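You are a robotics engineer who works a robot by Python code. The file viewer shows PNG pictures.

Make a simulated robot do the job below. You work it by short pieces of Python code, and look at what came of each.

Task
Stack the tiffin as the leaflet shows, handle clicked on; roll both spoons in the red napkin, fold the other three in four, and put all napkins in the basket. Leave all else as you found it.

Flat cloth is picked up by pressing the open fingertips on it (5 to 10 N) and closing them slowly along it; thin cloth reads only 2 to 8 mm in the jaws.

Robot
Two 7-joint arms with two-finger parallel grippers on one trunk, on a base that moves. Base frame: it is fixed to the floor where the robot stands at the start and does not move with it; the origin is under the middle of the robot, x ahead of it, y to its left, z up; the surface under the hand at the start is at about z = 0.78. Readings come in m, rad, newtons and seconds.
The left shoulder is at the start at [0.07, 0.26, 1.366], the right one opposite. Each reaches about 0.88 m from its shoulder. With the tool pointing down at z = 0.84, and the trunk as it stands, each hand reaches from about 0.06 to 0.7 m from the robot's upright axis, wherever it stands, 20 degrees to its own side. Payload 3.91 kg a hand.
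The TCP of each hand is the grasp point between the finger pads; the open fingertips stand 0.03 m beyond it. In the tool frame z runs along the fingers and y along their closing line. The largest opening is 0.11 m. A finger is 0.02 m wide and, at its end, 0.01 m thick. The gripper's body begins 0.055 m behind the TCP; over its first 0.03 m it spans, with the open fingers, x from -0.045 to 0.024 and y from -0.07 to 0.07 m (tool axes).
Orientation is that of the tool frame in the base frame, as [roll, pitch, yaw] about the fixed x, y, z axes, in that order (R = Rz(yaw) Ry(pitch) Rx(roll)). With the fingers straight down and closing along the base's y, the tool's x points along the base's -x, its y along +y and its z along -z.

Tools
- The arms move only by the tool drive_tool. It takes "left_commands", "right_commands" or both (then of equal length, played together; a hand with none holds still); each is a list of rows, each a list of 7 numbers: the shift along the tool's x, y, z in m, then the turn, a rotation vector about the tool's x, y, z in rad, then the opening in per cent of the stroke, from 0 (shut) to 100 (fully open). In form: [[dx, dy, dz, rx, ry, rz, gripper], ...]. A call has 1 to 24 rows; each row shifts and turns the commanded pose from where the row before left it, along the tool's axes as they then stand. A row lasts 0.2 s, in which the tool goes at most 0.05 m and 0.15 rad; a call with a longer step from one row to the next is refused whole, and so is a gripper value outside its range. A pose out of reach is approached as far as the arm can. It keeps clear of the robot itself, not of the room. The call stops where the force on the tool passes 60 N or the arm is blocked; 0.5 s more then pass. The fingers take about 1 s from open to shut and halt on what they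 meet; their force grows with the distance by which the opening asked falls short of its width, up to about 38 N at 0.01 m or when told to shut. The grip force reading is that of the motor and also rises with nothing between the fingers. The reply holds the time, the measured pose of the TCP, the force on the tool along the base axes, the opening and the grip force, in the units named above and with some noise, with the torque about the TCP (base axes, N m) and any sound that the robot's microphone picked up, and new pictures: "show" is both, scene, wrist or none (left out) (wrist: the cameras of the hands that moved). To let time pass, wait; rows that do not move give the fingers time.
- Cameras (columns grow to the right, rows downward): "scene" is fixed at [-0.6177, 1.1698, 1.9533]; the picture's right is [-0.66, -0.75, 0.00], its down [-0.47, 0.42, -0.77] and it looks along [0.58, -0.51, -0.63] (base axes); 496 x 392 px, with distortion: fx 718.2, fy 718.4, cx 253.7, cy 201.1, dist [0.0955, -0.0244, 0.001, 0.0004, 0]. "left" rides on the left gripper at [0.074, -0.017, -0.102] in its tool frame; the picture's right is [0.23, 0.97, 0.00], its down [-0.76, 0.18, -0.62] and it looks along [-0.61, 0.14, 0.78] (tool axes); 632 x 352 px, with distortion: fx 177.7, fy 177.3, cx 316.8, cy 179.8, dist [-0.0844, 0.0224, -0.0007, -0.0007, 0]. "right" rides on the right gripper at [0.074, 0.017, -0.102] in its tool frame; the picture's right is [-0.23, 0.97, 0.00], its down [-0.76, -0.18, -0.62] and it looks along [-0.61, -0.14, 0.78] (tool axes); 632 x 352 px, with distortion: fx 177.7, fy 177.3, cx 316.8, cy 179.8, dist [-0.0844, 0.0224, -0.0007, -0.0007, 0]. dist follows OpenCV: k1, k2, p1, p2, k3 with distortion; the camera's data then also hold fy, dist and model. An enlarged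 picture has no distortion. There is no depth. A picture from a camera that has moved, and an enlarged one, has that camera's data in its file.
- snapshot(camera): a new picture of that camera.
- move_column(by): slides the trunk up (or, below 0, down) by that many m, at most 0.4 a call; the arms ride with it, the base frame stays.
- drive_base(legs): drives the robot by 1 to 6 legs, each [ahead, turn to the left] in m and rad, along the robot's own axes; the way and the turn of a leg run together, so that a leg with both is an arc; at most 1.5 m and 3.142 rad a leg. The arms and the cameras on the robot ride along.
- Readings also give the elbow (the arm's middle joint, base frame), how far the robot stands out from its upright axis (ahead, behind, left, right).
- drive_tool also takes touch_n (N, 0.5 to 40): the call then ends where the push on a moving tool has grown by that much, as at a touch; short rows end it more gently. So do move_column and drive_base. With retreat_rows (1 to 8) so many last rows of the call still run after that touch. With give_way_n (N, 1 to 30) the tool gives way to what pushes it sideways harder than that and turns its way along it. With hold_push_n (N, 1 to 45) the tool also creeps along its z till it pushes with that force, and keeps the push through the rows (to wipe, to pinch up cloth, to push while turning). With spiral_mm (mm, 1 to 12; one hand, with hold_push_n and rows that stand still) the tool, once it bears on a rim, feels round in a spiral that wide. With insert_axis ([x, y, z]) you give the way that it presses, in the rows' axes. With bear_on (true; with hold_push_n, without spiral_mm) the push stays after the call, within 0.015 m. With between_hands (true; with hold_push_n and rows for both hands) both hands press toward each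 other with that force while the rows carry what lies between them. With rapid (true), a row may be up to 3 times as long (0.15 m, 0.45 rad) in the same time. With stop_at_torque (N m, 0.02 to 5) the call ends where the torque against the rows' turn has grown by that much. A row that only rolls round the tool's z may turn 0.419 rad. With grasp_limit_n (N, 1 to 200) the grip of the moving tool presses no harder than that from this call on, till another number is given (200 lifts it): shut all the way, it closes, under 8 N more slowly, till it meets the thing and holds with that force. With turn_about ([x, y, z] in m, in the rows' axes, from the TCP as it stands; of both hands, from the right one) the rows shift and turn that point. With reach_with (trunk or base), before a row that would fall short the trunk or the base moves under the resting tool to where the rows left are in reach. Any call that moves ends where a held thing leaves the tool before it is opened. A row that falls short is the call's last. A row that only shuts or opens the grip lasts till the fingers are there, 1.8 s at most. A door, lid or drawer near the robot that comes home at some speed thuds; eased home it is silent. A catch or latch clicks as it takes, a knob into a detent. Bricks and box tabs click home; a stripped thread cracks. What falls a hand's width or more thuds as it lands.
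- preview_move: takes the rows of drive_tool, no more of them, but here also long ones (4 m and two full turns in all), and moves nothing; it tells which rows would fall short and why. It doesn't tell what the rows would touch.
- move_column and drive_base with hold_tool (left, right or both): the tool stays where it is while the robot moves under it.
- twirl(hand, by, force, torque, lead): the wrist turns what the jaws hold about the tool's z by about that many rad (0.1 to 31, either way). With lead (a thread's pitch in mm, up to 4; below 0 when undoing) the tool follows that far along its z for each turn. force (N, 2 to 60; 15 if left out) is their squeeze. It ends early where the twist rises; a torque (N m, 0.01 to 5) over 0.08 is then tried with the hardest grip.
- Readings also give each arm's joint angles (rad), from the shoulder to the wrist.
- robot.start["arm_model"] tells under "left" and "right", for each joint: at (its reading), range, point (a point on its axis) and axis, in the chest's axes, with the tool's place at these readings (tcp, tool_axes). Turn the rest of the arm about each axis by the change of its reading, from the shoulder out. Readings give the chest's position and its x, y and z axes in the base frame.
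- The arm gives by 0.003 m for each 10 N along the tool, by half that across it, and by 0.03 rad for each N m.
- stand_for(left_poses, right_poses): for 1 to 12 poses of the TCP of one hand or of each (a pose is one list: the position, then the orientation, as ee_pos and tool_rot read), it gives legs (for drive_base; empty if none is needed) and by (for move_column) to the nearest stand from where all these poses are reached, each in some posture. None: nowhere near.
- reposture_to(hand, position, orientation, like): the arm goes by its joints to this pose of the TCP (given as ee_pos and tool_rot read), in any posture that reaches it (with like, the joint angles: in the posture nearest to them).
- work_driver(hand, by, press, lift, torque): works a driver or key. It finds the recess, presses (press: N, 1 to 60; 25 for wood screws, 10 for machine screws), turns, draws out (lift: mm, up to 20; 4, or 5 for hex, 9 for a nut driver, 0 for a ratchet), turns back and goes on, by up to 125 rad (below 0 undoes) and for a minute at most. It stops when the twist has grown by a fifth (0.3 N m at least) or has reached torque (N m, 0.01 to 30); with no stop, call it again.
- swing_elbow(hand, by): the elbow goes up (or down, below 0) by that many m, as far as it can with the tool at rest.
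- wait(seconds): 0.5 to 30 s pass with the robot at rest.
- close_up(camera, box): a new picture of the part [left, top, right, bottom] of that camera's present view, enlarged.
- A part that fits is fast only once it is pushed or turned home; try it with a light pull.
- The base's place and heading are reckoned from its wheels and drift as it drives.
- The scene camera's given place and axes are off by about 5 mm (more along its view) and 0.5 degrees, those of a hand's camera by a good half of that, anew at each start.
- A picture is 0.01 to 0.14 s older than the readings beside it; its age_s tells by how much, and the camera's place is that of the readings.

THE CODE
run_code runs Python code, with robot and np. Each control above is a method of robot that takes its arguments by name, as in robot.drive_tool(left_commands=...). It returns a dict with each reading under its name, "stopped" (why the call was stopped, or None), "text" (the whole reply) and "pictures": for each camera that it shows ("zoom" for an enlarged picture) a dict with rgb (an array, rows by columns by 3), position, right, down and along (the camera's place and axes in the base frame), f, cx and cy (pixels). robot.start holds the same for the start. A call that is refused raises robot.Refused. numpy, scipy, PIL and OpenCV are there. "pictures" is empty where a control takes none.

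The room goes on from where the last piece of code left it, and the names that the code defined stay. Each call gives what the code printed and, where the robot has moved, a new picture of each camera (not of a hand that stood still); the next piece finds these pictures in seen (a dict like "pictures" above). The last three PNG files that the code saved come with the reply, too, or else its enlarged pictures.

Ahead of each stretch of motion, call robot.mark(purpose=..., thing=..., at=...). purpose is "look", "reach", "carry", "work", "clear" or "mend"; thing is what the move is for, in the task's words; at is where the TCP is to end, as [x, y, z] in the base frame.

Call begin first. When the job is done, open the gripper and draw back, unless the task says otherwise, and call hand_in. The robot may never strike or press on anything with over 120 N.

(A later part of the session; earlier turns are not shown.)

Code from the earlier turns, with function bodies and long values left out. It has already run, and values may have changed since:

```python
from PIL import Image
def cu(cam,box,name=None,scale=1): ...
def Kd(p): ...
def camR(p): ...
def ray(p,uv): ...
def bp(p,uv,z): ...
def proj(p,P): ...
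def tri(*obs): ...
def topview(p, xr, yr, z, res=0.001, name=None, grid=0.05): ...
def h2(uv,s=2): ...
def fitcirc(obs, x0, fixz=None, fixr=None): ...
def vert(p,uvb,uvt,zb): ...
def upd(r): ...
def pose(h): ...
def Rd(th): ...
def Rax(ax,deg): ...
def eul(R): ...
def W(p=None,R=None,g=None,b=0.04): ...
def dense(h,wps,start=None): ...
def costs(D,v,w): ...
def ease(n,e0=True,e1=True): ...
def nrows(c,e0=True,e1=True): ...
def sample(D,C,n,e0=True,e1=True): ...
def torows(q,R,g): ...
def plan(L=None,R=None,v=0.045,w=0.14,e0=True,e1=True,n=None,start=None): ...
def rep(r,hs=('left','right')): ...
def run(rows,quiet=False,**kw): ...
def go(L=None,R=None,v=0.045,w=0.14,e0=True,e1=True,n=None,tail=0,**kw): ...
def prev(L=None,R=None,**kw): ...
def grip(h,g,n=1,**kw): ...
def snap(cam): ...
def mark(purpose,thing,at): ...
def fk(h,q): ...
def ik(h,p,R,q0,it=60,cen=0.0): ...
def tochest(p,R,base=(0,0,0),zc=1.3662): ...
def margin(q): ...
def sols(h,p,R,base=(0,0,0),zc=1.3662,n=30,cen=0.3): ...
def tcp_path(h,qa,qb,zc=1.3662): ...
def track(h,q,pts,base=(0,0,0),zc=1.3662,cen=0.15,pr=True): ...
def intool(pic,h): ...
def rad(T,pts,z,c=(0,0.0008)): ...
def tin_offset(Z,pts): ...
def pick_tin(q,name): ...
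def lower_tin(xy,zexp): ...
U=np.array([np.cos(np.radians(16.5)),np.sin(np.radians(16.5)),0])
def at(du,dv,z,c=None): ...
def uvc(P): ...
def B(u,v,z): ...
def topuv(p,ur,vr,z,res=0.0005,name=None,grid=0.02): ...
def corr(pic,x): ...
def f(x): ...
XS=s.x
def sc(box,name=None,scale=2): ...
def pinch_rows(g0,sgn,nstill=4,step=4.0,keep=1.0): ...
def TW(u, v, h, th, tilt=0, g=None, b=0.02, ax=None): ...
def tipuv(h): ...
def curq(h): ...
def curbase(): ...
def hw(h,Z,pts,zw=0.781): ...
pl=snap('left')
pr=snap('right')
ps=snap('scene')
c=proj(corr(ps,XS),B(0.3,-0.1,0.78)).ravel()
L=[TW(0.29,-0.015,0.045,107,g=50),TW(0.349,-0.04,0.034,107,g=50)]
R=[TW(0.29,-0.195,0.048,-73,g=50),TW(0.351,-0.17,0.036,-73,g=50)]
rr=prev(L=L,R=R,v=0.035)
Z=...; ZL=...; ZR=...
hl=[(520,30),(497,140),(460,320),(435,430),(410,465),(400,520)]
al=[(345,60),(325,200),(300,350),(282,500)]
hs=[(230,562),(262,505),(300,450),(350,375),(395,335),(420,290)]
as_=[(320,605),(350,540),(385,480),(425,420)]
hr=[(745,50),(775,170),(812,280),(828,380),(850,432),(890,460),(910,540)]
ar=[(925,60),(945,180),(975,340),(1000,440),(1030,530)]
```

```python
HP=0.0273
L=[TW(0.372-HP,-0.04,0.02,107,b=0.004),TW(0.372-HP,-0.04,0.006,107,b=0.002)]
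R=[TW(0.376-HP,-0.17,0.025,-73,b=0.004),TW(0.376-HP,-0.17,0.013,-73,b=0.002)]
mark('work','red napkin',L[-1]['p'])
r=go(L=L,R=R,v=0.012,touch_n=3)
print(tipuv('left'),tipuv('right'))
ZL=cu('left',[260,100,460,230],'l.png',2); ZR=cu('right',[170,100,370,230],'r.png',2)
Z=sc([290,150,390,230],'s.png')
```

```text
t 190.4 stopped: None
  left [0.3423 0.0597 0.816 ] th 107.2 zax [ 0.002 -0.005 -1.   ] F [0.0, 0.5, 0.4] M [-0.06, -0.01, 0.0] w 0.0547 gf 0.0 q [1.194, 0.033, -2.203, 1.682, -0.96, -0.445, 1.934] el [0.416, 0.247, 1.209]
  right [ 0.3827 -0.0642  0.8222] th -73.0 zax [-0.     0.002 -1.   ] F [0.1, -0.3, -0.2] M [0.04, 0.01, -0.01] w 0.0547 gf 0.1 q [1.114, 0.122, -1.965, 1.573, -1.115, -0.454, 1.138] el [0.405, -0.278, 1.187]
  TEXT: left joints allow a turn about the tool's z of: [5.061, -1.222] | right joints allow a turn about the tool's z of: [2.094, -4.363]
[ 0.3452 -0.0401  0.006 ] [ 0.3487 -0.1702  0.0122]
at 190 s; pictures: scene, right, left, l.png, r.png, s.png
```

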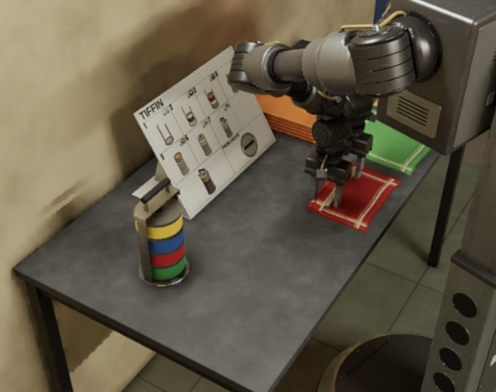

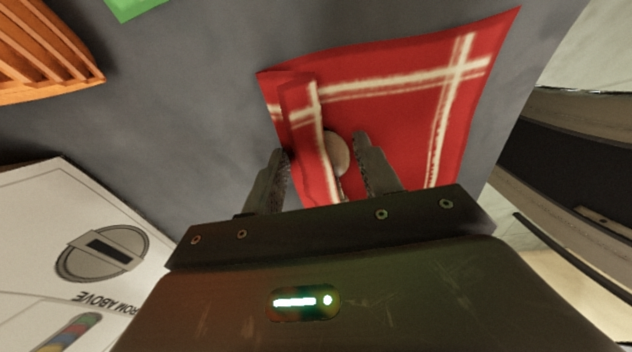

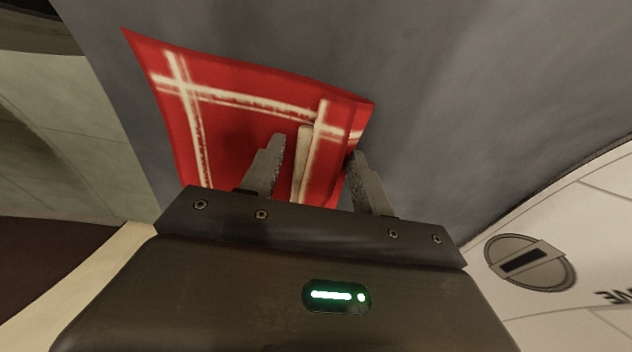

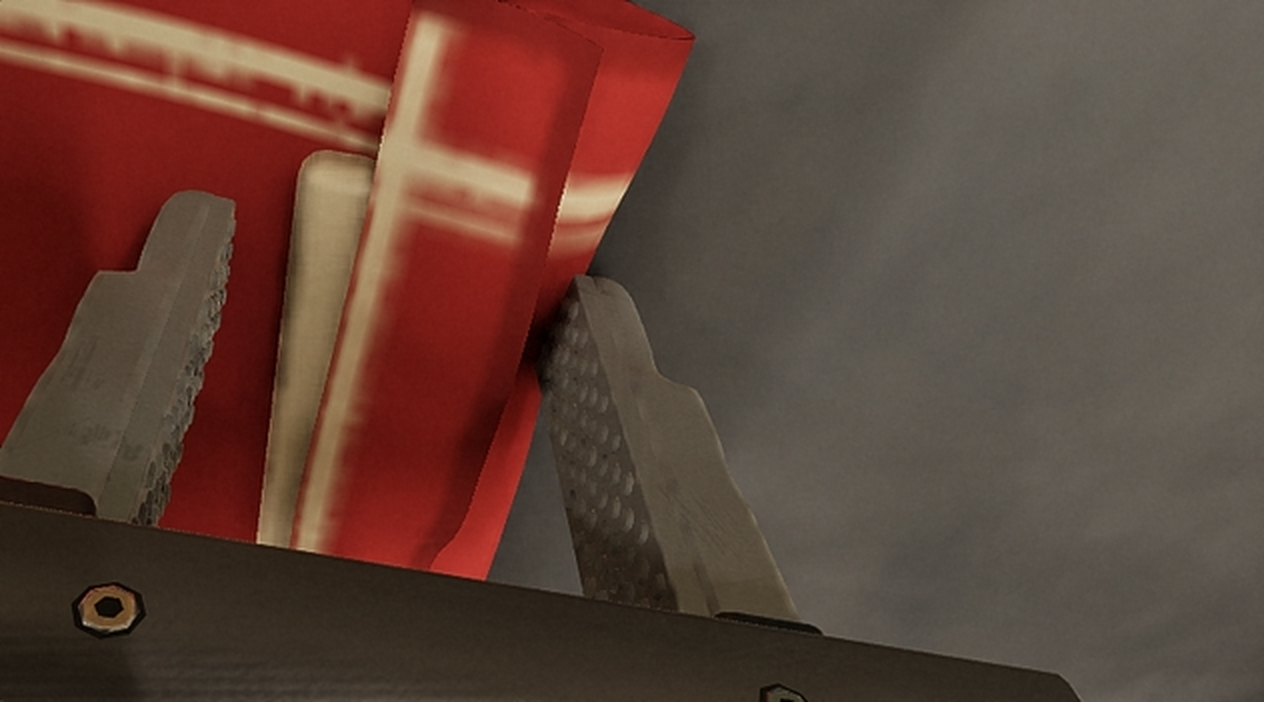

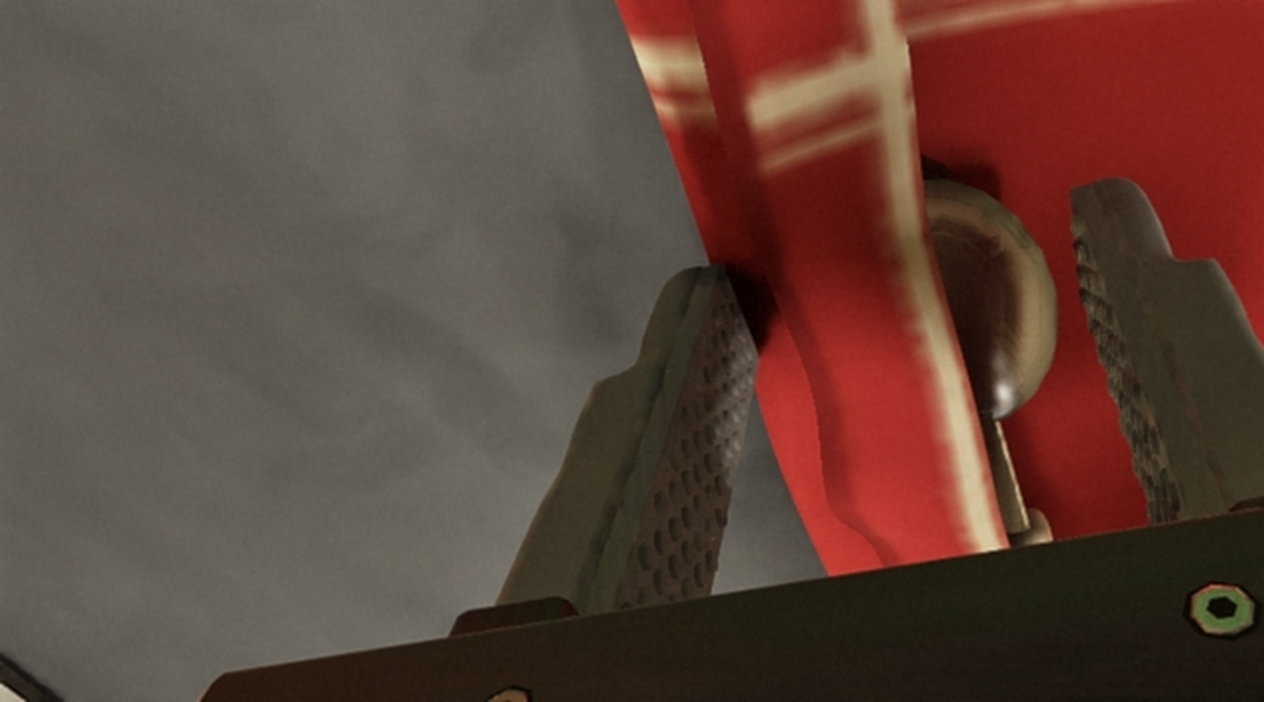

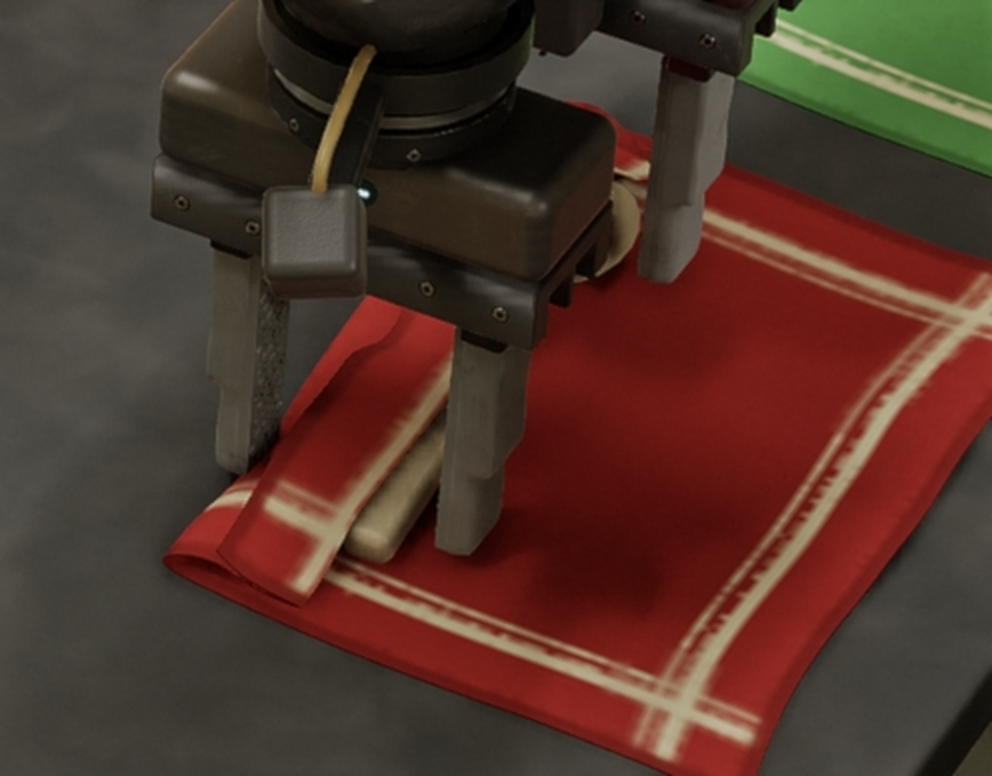

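```python
L=[TW(u-HP,-0.04,h,107,b=0.003) for u,h in [(0.364,0.008),(0.358,0.018),(0.349,0.026)]]
R=[TW(u-HP,-0.17,h,-73,b=0.003) for u,h in [(0.368,0.0155),(0.362,0.026),(0.353,0.034)]]
mark('work','red napkin',L[-1]['p'])
r=go(L=L,R=R,v=0.006)
print(tipuv('left'),tipuv('right'))
ZL=cu('left',[260,100,460,230],'l.png',2); ZR=cu('right',[170,100,370,230],'r.png',2)
Z=sc([290,150,390,230],'s.png')
```

```text
t 192.4 stopped: None
  left [0.3193 0.0526 0.8355] th 106.7 zax [ 0.008  0.002 -1.   ] F [0.2, 0.3, 0.2] M [-0.04, 0.02, -0.01] w 0.0547 gf 0.0 q [1.206, 0.003, -2.183, 1.782, -1.04, -0.489, 2.054] el [0.417, 0.236, 1.213]
  right [ 0.3604 -0.0704  0.8443] th -73.0 zax [-0.     0.002 -1.   ] F [0.2, -0.4, 0.0] M [0.05, 0.04, 0.0] w 0.0547 gf 0.2 q [1.131, 0.145, -1.951, 1.714, -1.187, -0.492, 1.26] el [0.408, -0.287, 1.194]
  TEXT: left joints allow a turn about the tool's z of: [5.236, -1.047] | right joints allow a turn about the tool's z of: [1.745, -4.538]
[ 0.3213 -0.0403  0.0255] [ 0.3256 -0.1698  0.0343]
at 192 s; pictures: scene, right, left, l.png, r.png, s.png
```

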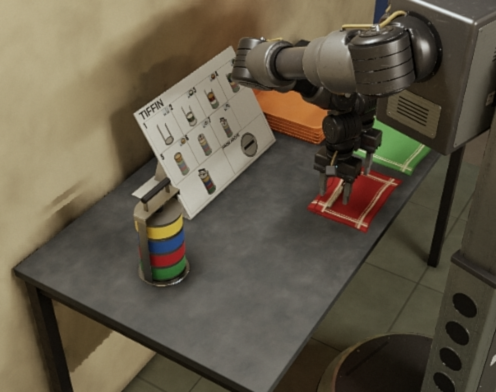

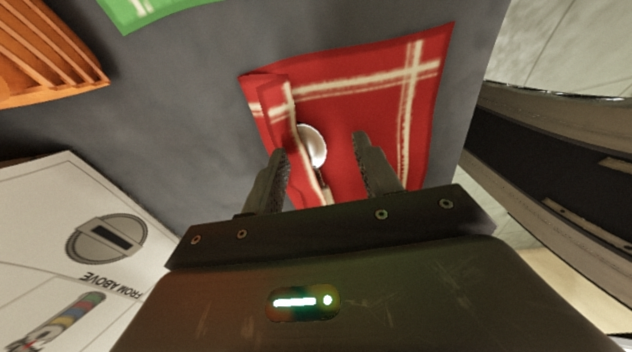

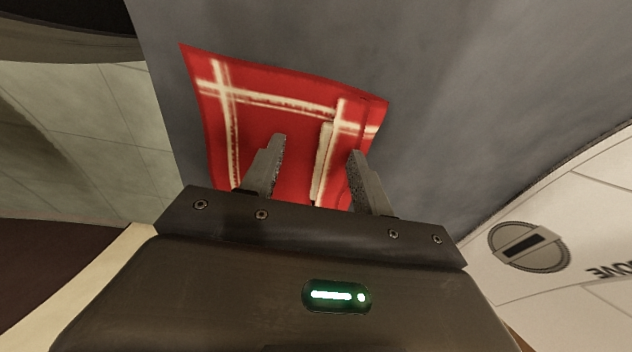

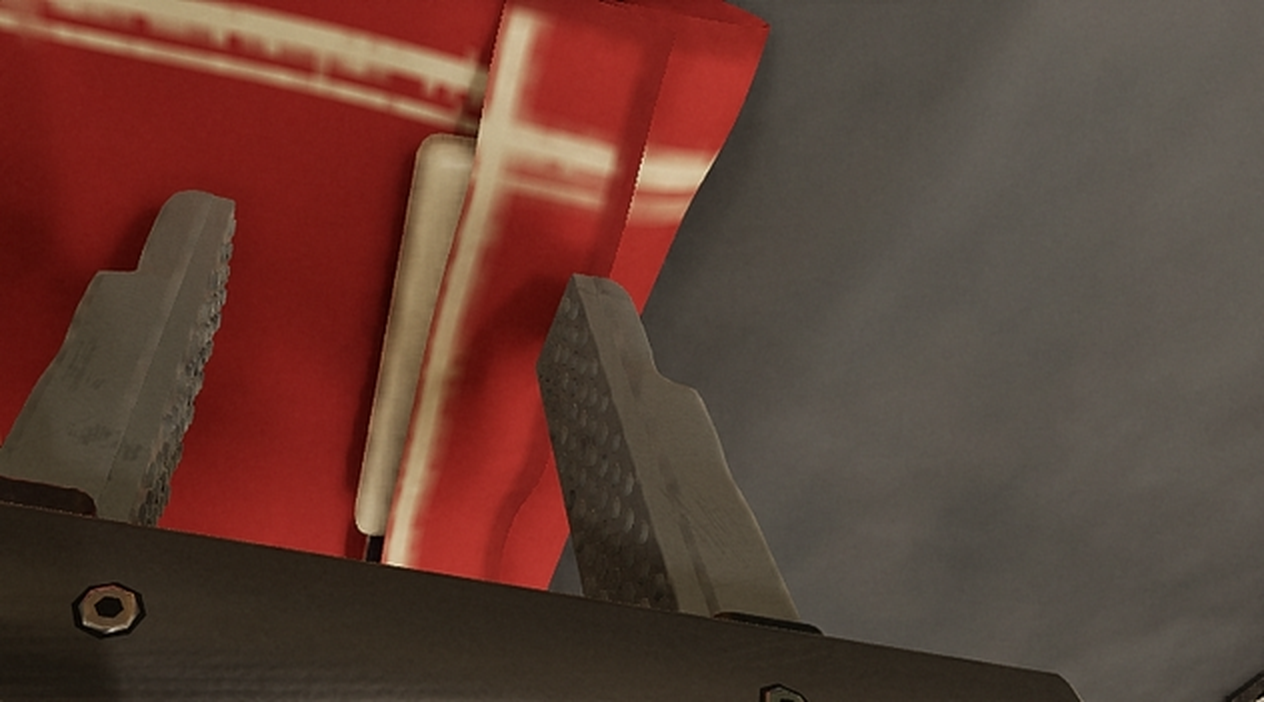

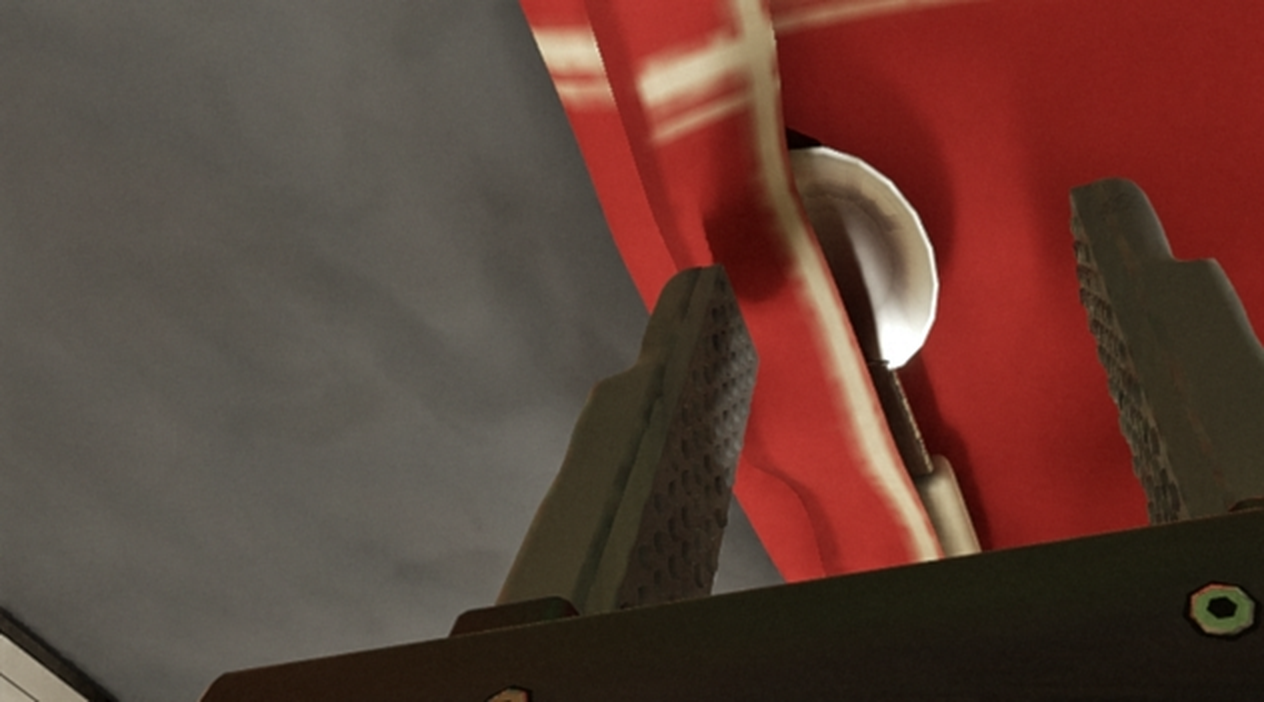

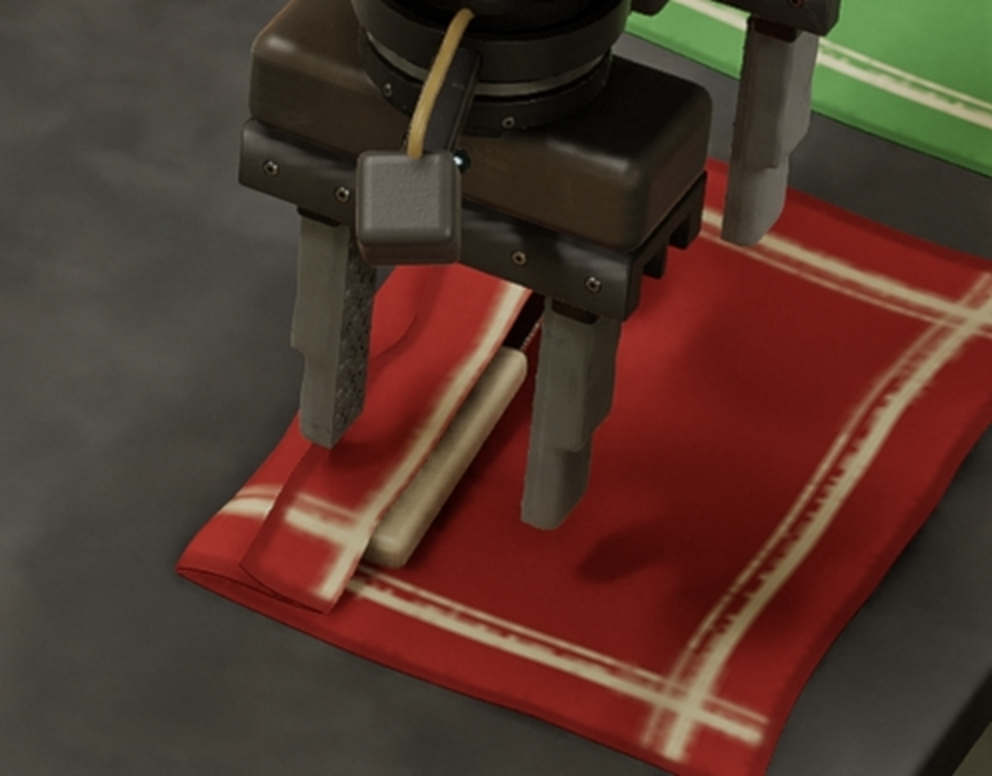

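```python
ZL=cu('left',[150,20,410,220],'l.png',2); ZR=cu('right',[220,5,480,205],'r.png',2)
a=topuv(ZL,(0.18,0.42),(-0.14,0.06),0.781,0.0003,'tl.png'); b=topuv(ZR,(0.18,0.42),(-0.26,-0.06),0.781,0.0003,'tr.png')
Zs=sc([290,150,410,250]); c=topuv(Zs,(0.18,0.42),(-0.26,0.06),0.781,0.0003,'ts.png')
```

```text
at 192 s; pictures: tl.png, tr.png, ts.png
```

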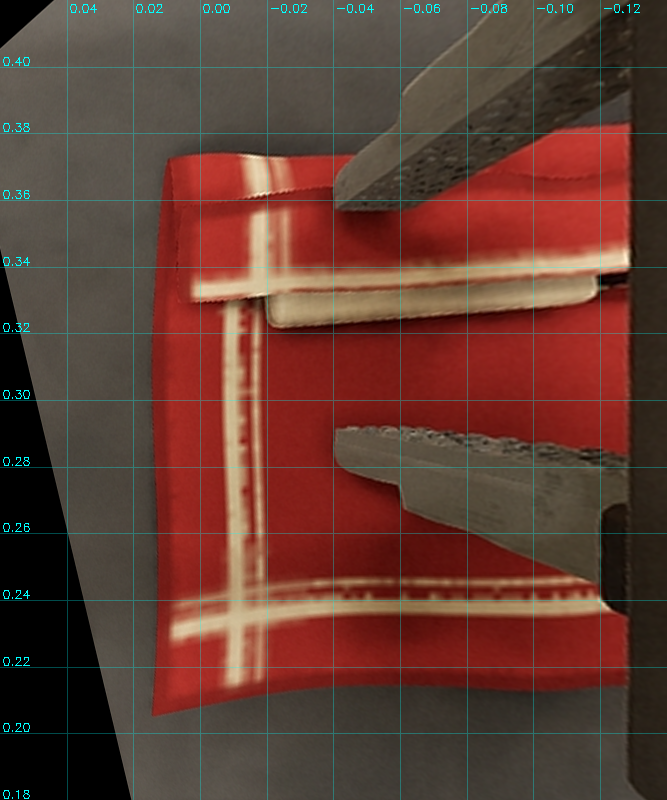

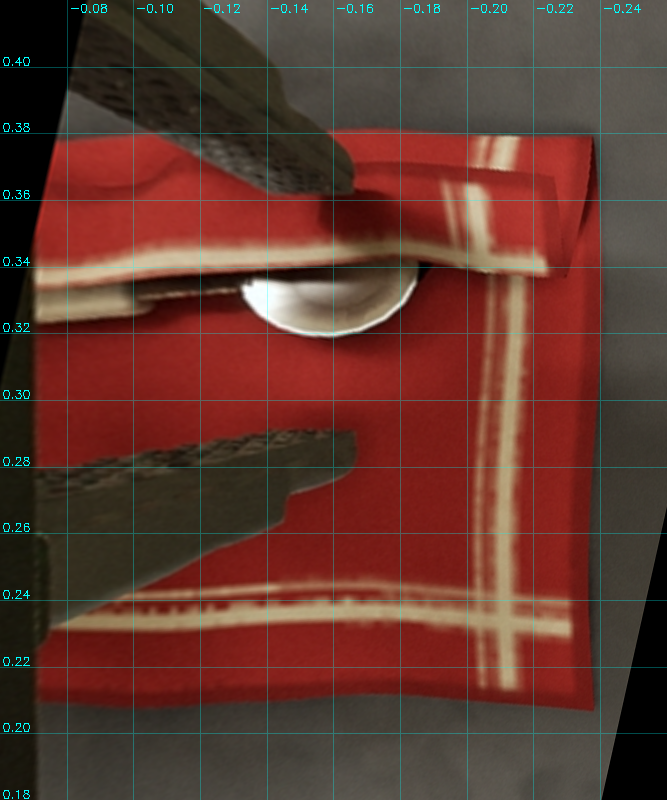

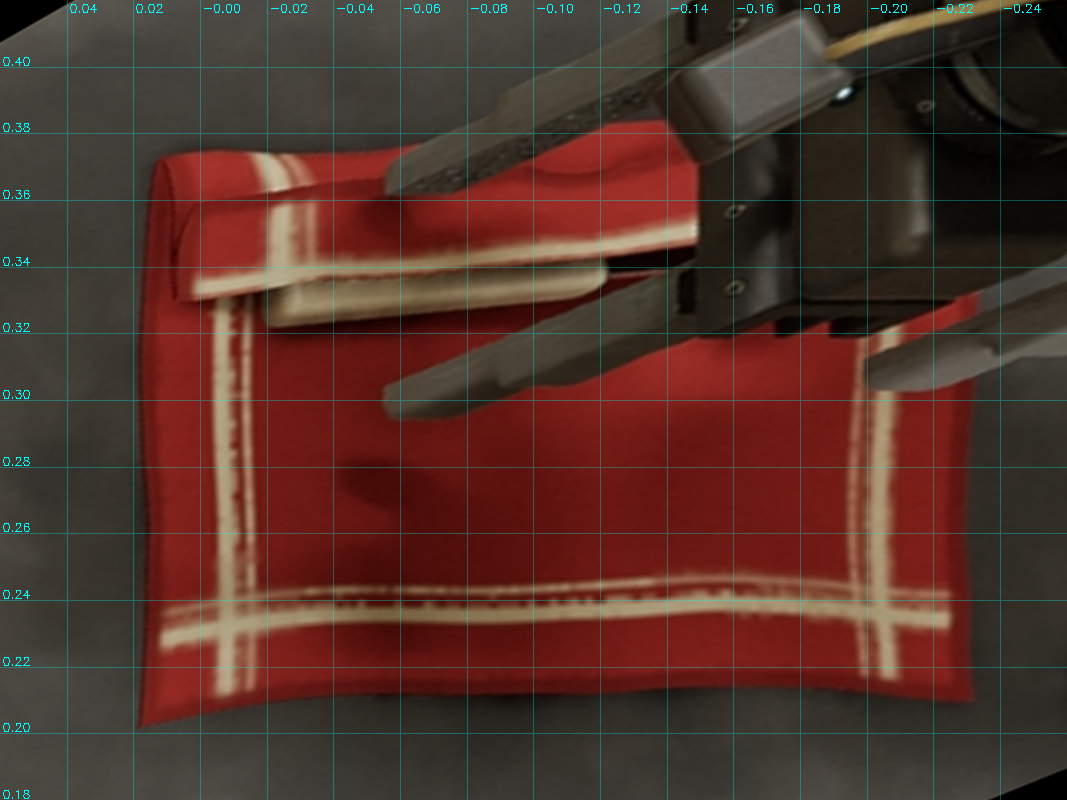

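```python
Zb=cu('right',[0,0,260,146],'r.png',2)
Zc=sc([240,70,360,165],'s.png')
```

```text
at 192 s; pictures: r.png, s.png
```

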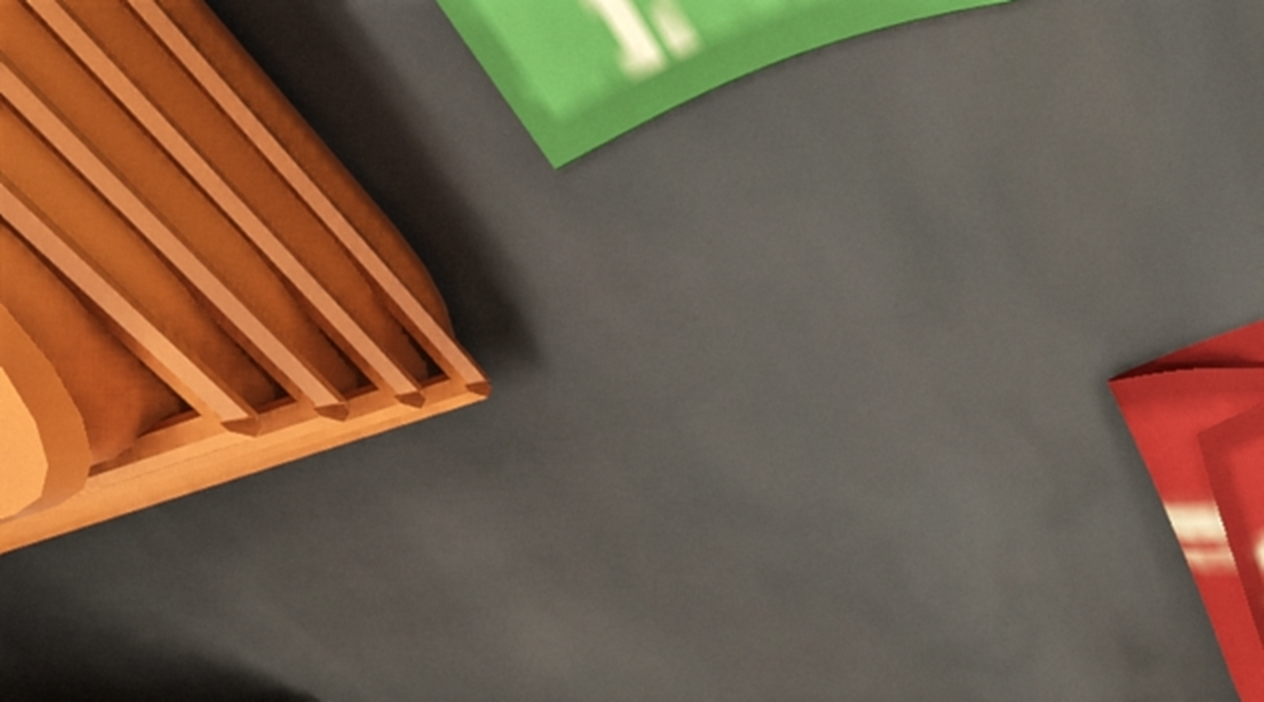

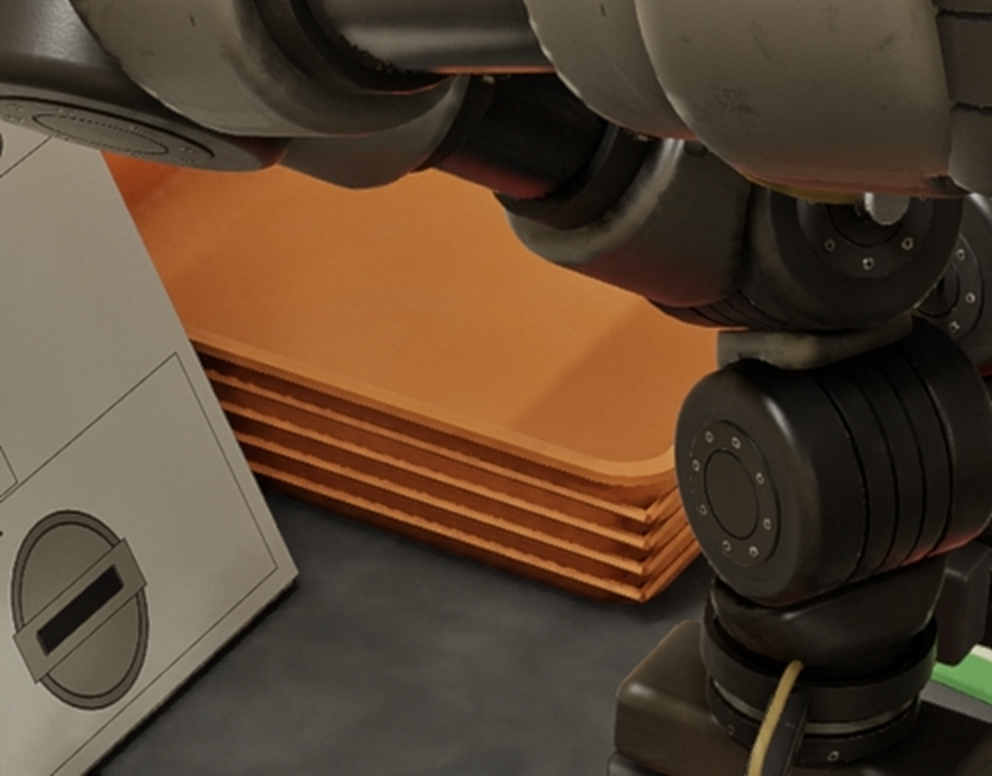

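```python
for a,b in [((480,392),(641,598)),((410,400),(643,571)),((332,412),(645,545)),((242,428),(648,518)),((60,495),(640,478))]:
    X,res=tri((Zb,h2(a)),(Zc,h2(b))); print(uvc(X).round(4),res)
print(uvc(bp(Zc,h2([(190,332),(590,465),(640,468)]),0.852)).round(3))
L=[TW(0.27,-0.01,0.035,107,g=47),TW(0.236,0.005,0.018,107,g=47,b=0.008),TW(0.236,0.005,0.0022,107,g=47,b=0.002)]
R=[TW(0.27,-0.205,0.035,-73,g=47),TW(0.238,-0.219,0.018,-73,g=47,b=0.008),TW(0.238,-0.219,0.0022,-73,g=47,b=0.002)]
rr=prev(L=L+[TW(0.31,0.005,0.06,107,-15),TW(0.38,0.005,0.03,107,-35)],R=R+[TW(0.31,-0.219,0.06,-73,-15),TW(0.38,-0.219,0.03,-73,-35)],v=0.035)
```

```text
[[ 0.4855 -0.2603  0.7867]] [0.0006 0.0006]
[[ 0.4857 -0.2608  0.7978]] [0.0005 0.0005]
[[ 0.4857 -0.2608  0.809 ]] [0.0007 0.0007]
[[ 0.4852 -0.2605  0.8207]] [0.0008 0.0008]
[[ 0.4878 -0.2567  0.8398]] [0.0018 0.0018]
[[ 0.657 -0.235  0.852]
 [ 0.496 -0.235  0.852]
 [ 0.481 -0.242  0.852]]
11 rows; right hand would fall short: row 11 (row 11: joint 3 at its end (1 is at the shoulder); short by 0.003 m and 0.017 rad; another posture of the arm reaches the last pose; with reach_with the robot looks for a place from which the rows are in reach)
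at 192 s; pictures: scene
```

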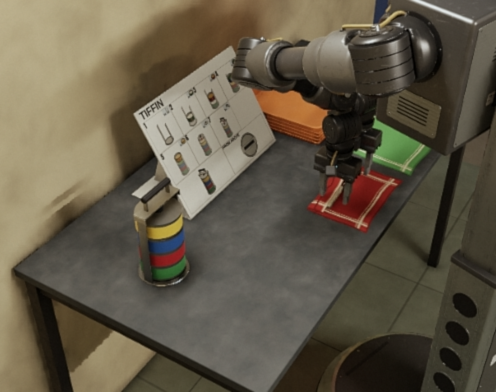

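```python
mark('reach','red napkin',L[-1]['p'])
r=go(L=L,R=R,v=0.03)
print(tipuv('left'),tipuv('right'))
ZL=cu('left',[230,90,430,220],'l.png',2); ZR=cu('right',[200,90,400,220],'r.png',2)
```

```text
t 194.1 stopped: None
  left [0.2251 0.0718 0.8121] th 107.2 zax [-0.003 -0.001 -1.   ] F [0.0, 0.3, 0.4] M [-0.04, 0.0, 0.0] w 0.0518 gf 0.0 q [1.037, 0.0, -2.231, 1.909, -1.119, -0.712, 2.225] el [0.386, 0.236, 1.157]
  right [ 0.2909 -0.1426  0.8128] th -72.9 zax [-0.    -0.005 -1.   ] F [-0.1, 0.0, 0.2] M [0.0, -0.01, 0.0] w 0.0518 gf 0.1 q [1.031, 0.309, -2.058, 1.897, -1.101, -0.689, 1.255] el [0.379, -0.349, 1.165]
  TEXT: left joints allow a turn about the tool's z of: [5.236, -0.873] | right joints allow a turn about the tool's z of: [1.745, -4.363]
[0.2361 0.0049 0.0021] [ 0.2384 -0.2195  0.0028]
at 194 s; pictures: scene, right, left, l.png, r.png
```

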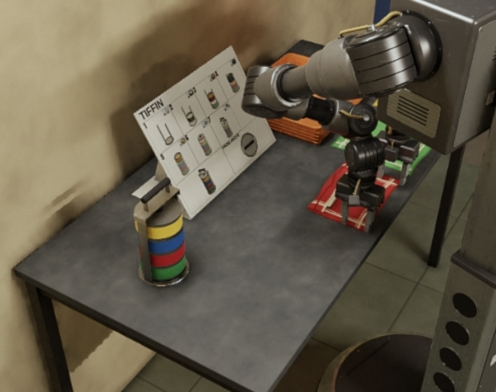

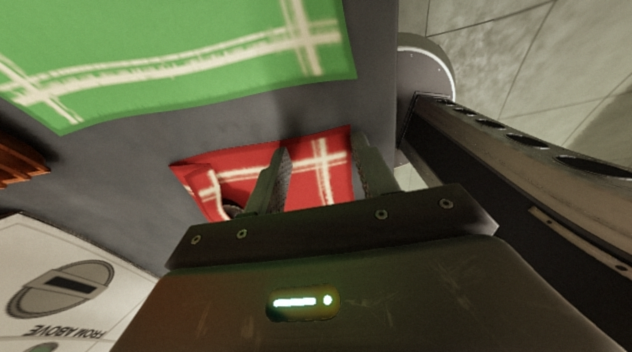

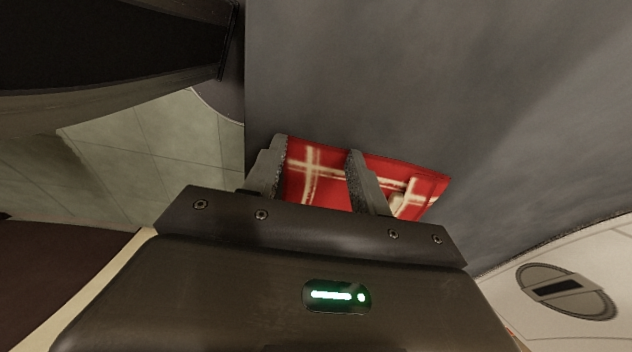

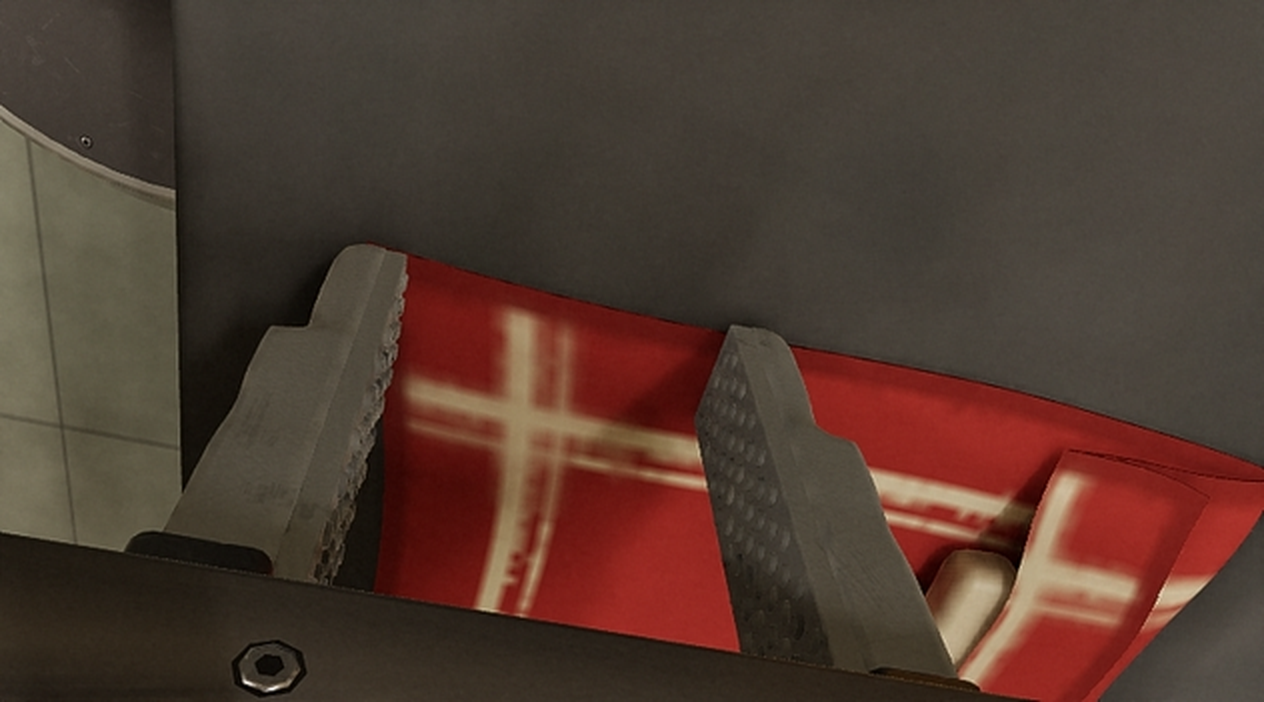

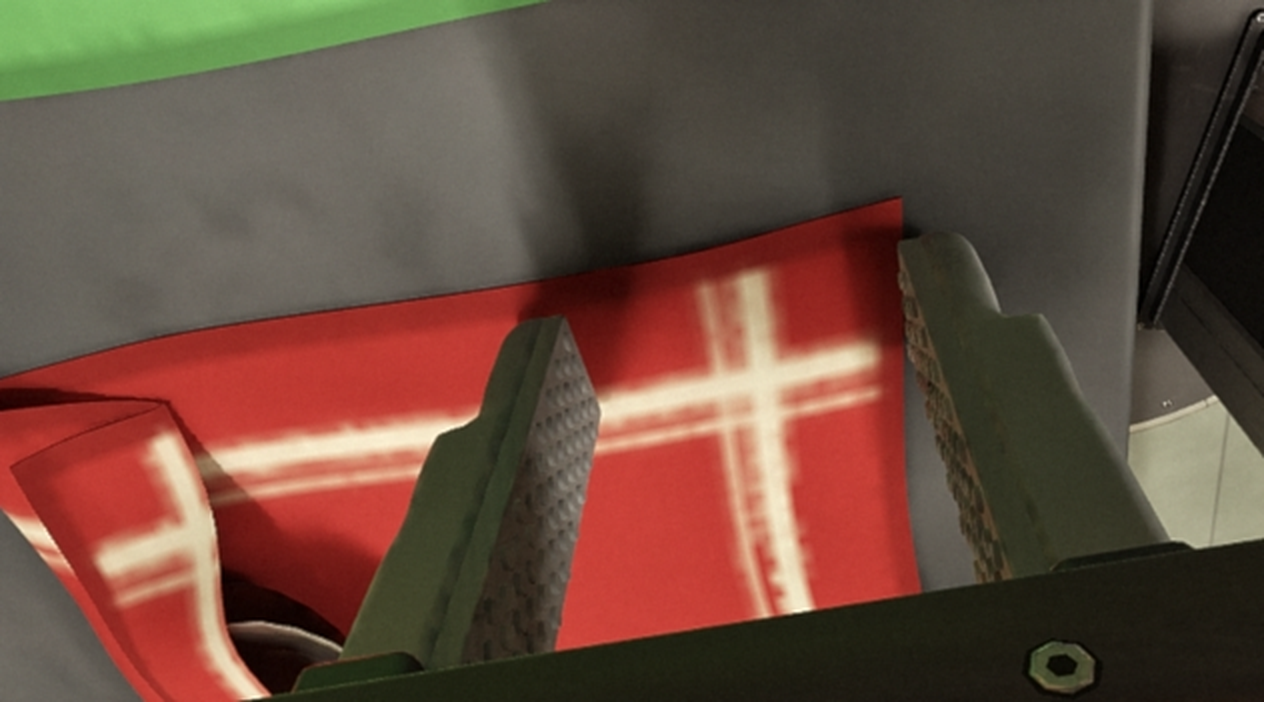

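```python
mark('work','red napkin',pose('left')[0]+0.025*U)
run({'right':[[0.003,-0.0035,0.0005,0,0,0,47]]},quiet=True)
r=run({'left':pinch_rows(47,+1,step=5),'right':pinch_rows(47,-1,step=5)},hold_push_n=6.5)
print(tipuv('left'),tipuv('right'))
ZL=cu('left',[230,90,430,220],'l.png',2); ZR=cu('right',[200,90,400,220],'r.png',2)
Z=sc([300,160,410,245],'s.png')
```

```text
t 198.0 stopped: None
  left [0.2477 0.0786 0.8113] th 107.0 zax [-0.003 -0.001 -1.   ] F [-1.5, 0.1, 6.5] M [-0.06, 0.0, -0.01] w 0.0022 gf 17.1 q [1.063, 0.045, -2.213, 1.883, -1.08, -0.675, 2.131] el [0.392, 0.252, 1.166]
  right [ 0.3183 -0.1367  0.8113] th -72.6 zax [-0.001 -0.002 -1.   ] F [-1.0, -0.7, 5.5] M [0.03, 0.07, 0.0] w 0.0022 gf 20.9 q [1.052, 0.305, -2.028, 1.822, -1.08, -0.625, 1.173] el [0.384, -0.348, 1.171]
  TEXT: left joints allow a turn about the tool's z of: [5.236, -1.047] | right joints allow a turn about the tool's z of: [1.92, -4.363]
[0.2597 0.005  0.0013] [ 0.2663 -0.2215  0.0013]
at 198 s; pictures: scene, right, left, l.png, r.png, s.png
```

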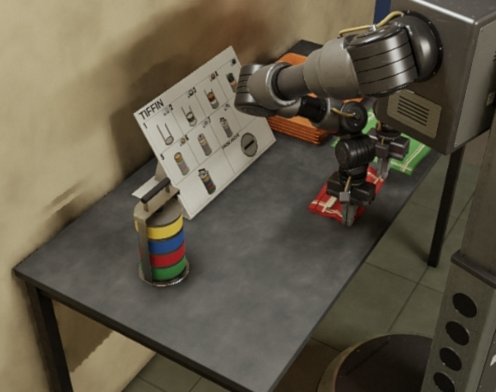

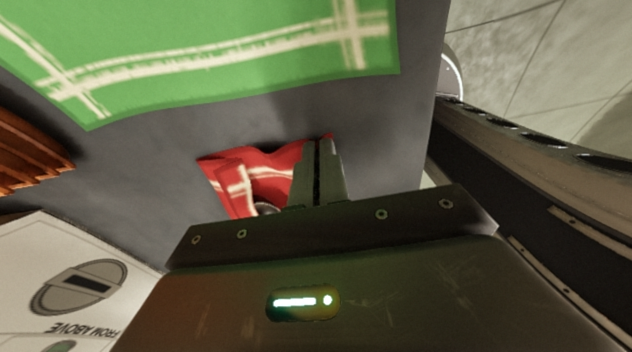

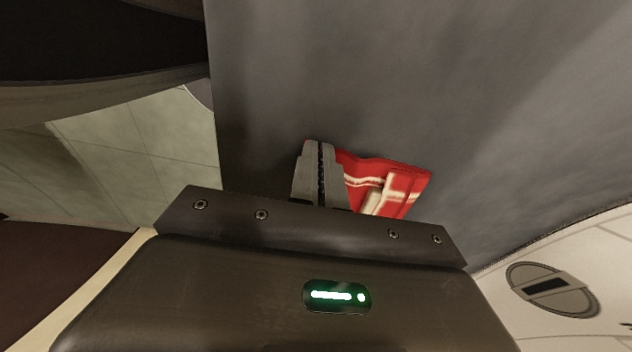

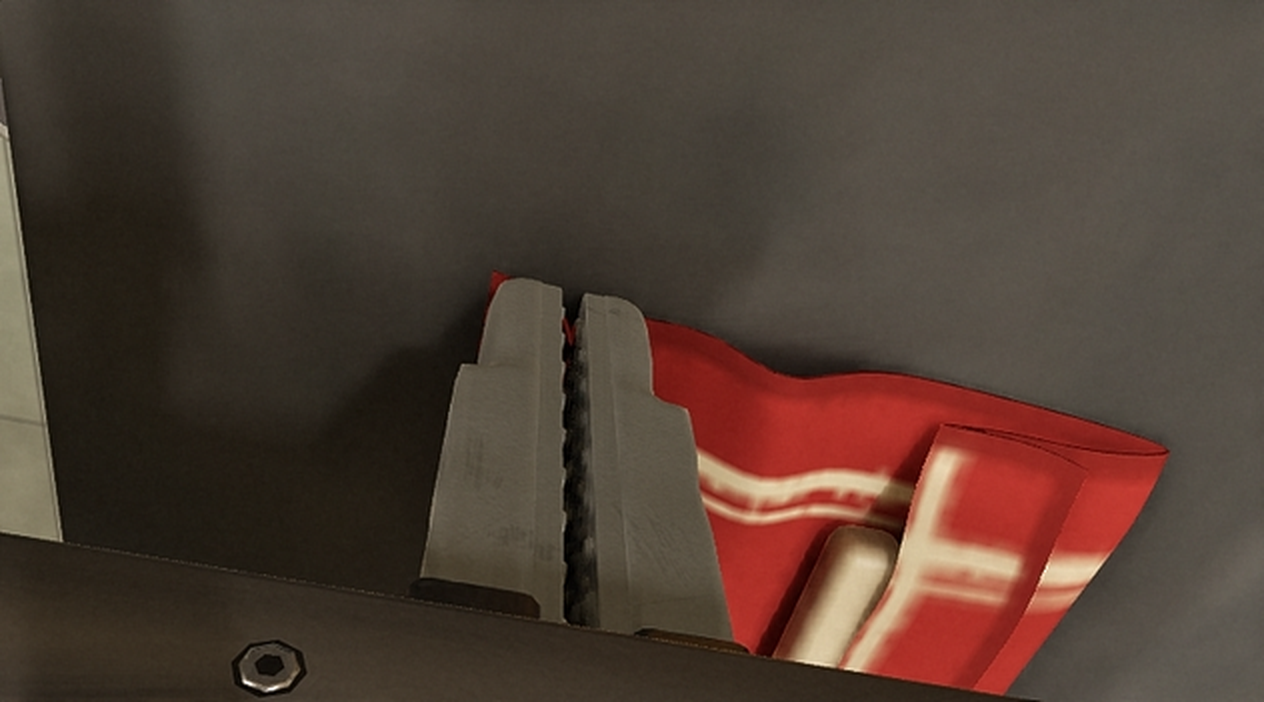

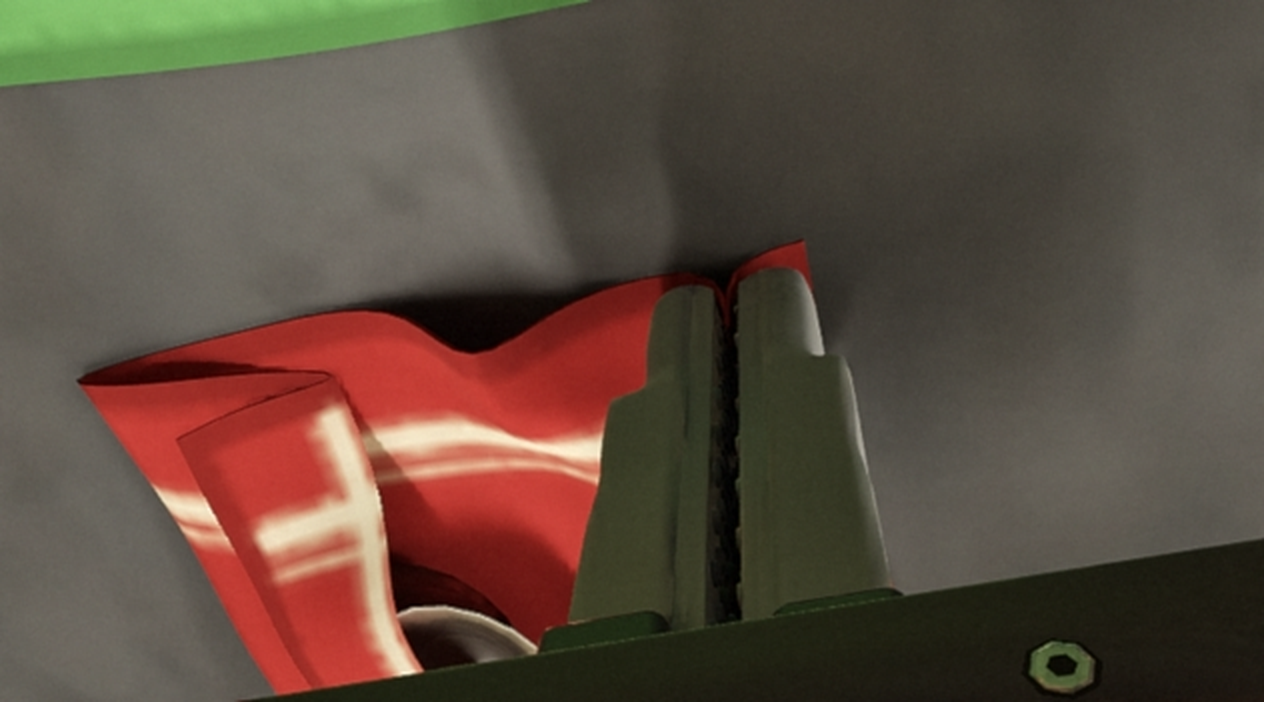

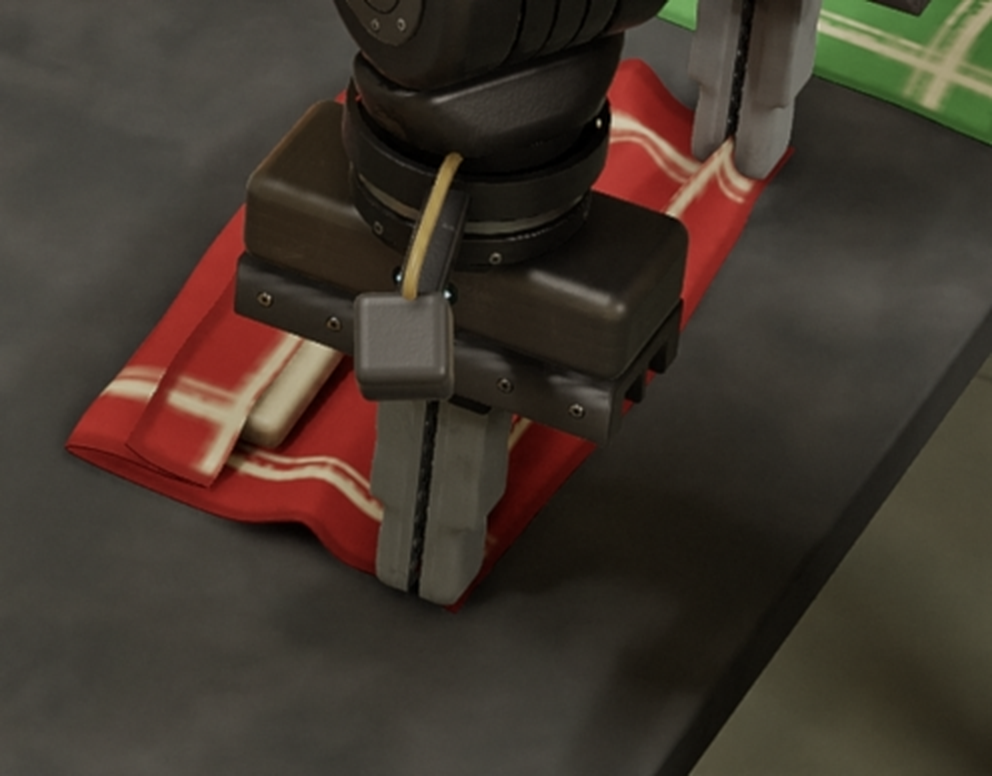

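```python
L=[TW(0.262,0.005,0.025,107,0,b=0.01),TW(0.29,0.006,0.06,107,-6,b=0.02),TW(0.335,0.006,0.068,107,-15)]
R=[TW(0.267,-0.2215,0.025,-73,0,b=0.01),TW(0.293,-0.2225,0.06,-73,-6,b=0.02),TW(0.337,-0.2225,0.068,-73,-15)]
rr=prev(L=L,R=R,v=0.02)
if 'fall short' not in rr['text']:
    mark('work','red napkin',L[-1]['p'])
    r=go(L=L,R=R,v=0.02)
    print(tipuv('left'),tipuv('right'))
    ZL=cu('left',[210,70,450,220],'l.png',2); ZR=cu('right',[180,70,420,220],'r.png',2)
    Z=sc([285,145,395,230],'s.png')
```

```text
8 rows; every row is in reach
t 200.1 stopped: None
  left [0.3288 0.1037 0.8753] th 107.0 zax [-0.248 -0.073 -0.966] F [0.4, -0.5, 0.2] M [-0.06, -0.01, 0.01] w 0.0022 gf 16.7 q [1.255, 0.262, -2.04, 1.841, -1.04, -0.183, 1.824] el [0.42, 0.331, 1.236]
  right [ 0.394  -0.115   0.8745] th -73.1 zax [-0.244 -0.079 -0.966] F [-0.5, 0.4, 0.1] M [0.1, -0.04, -0.02] w 0.0022 gf 21.0 q [1.269, 0.176, -1.986, 1.569, -1.225, -0.066, 1.114] el [0.427, -0.298, 1.241]
  TEXT: left joints allow a turn about the tool's z of: [4.887, -1.222] | right joints allow a turn about the tool's z of: [1.92, -4.363]
[0.337  0.0061 0.0663] [ 0.3374 -0.2224  0.0655]
at 200 s; pictures: scene, right, left, l.png, r.png, s.png
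```

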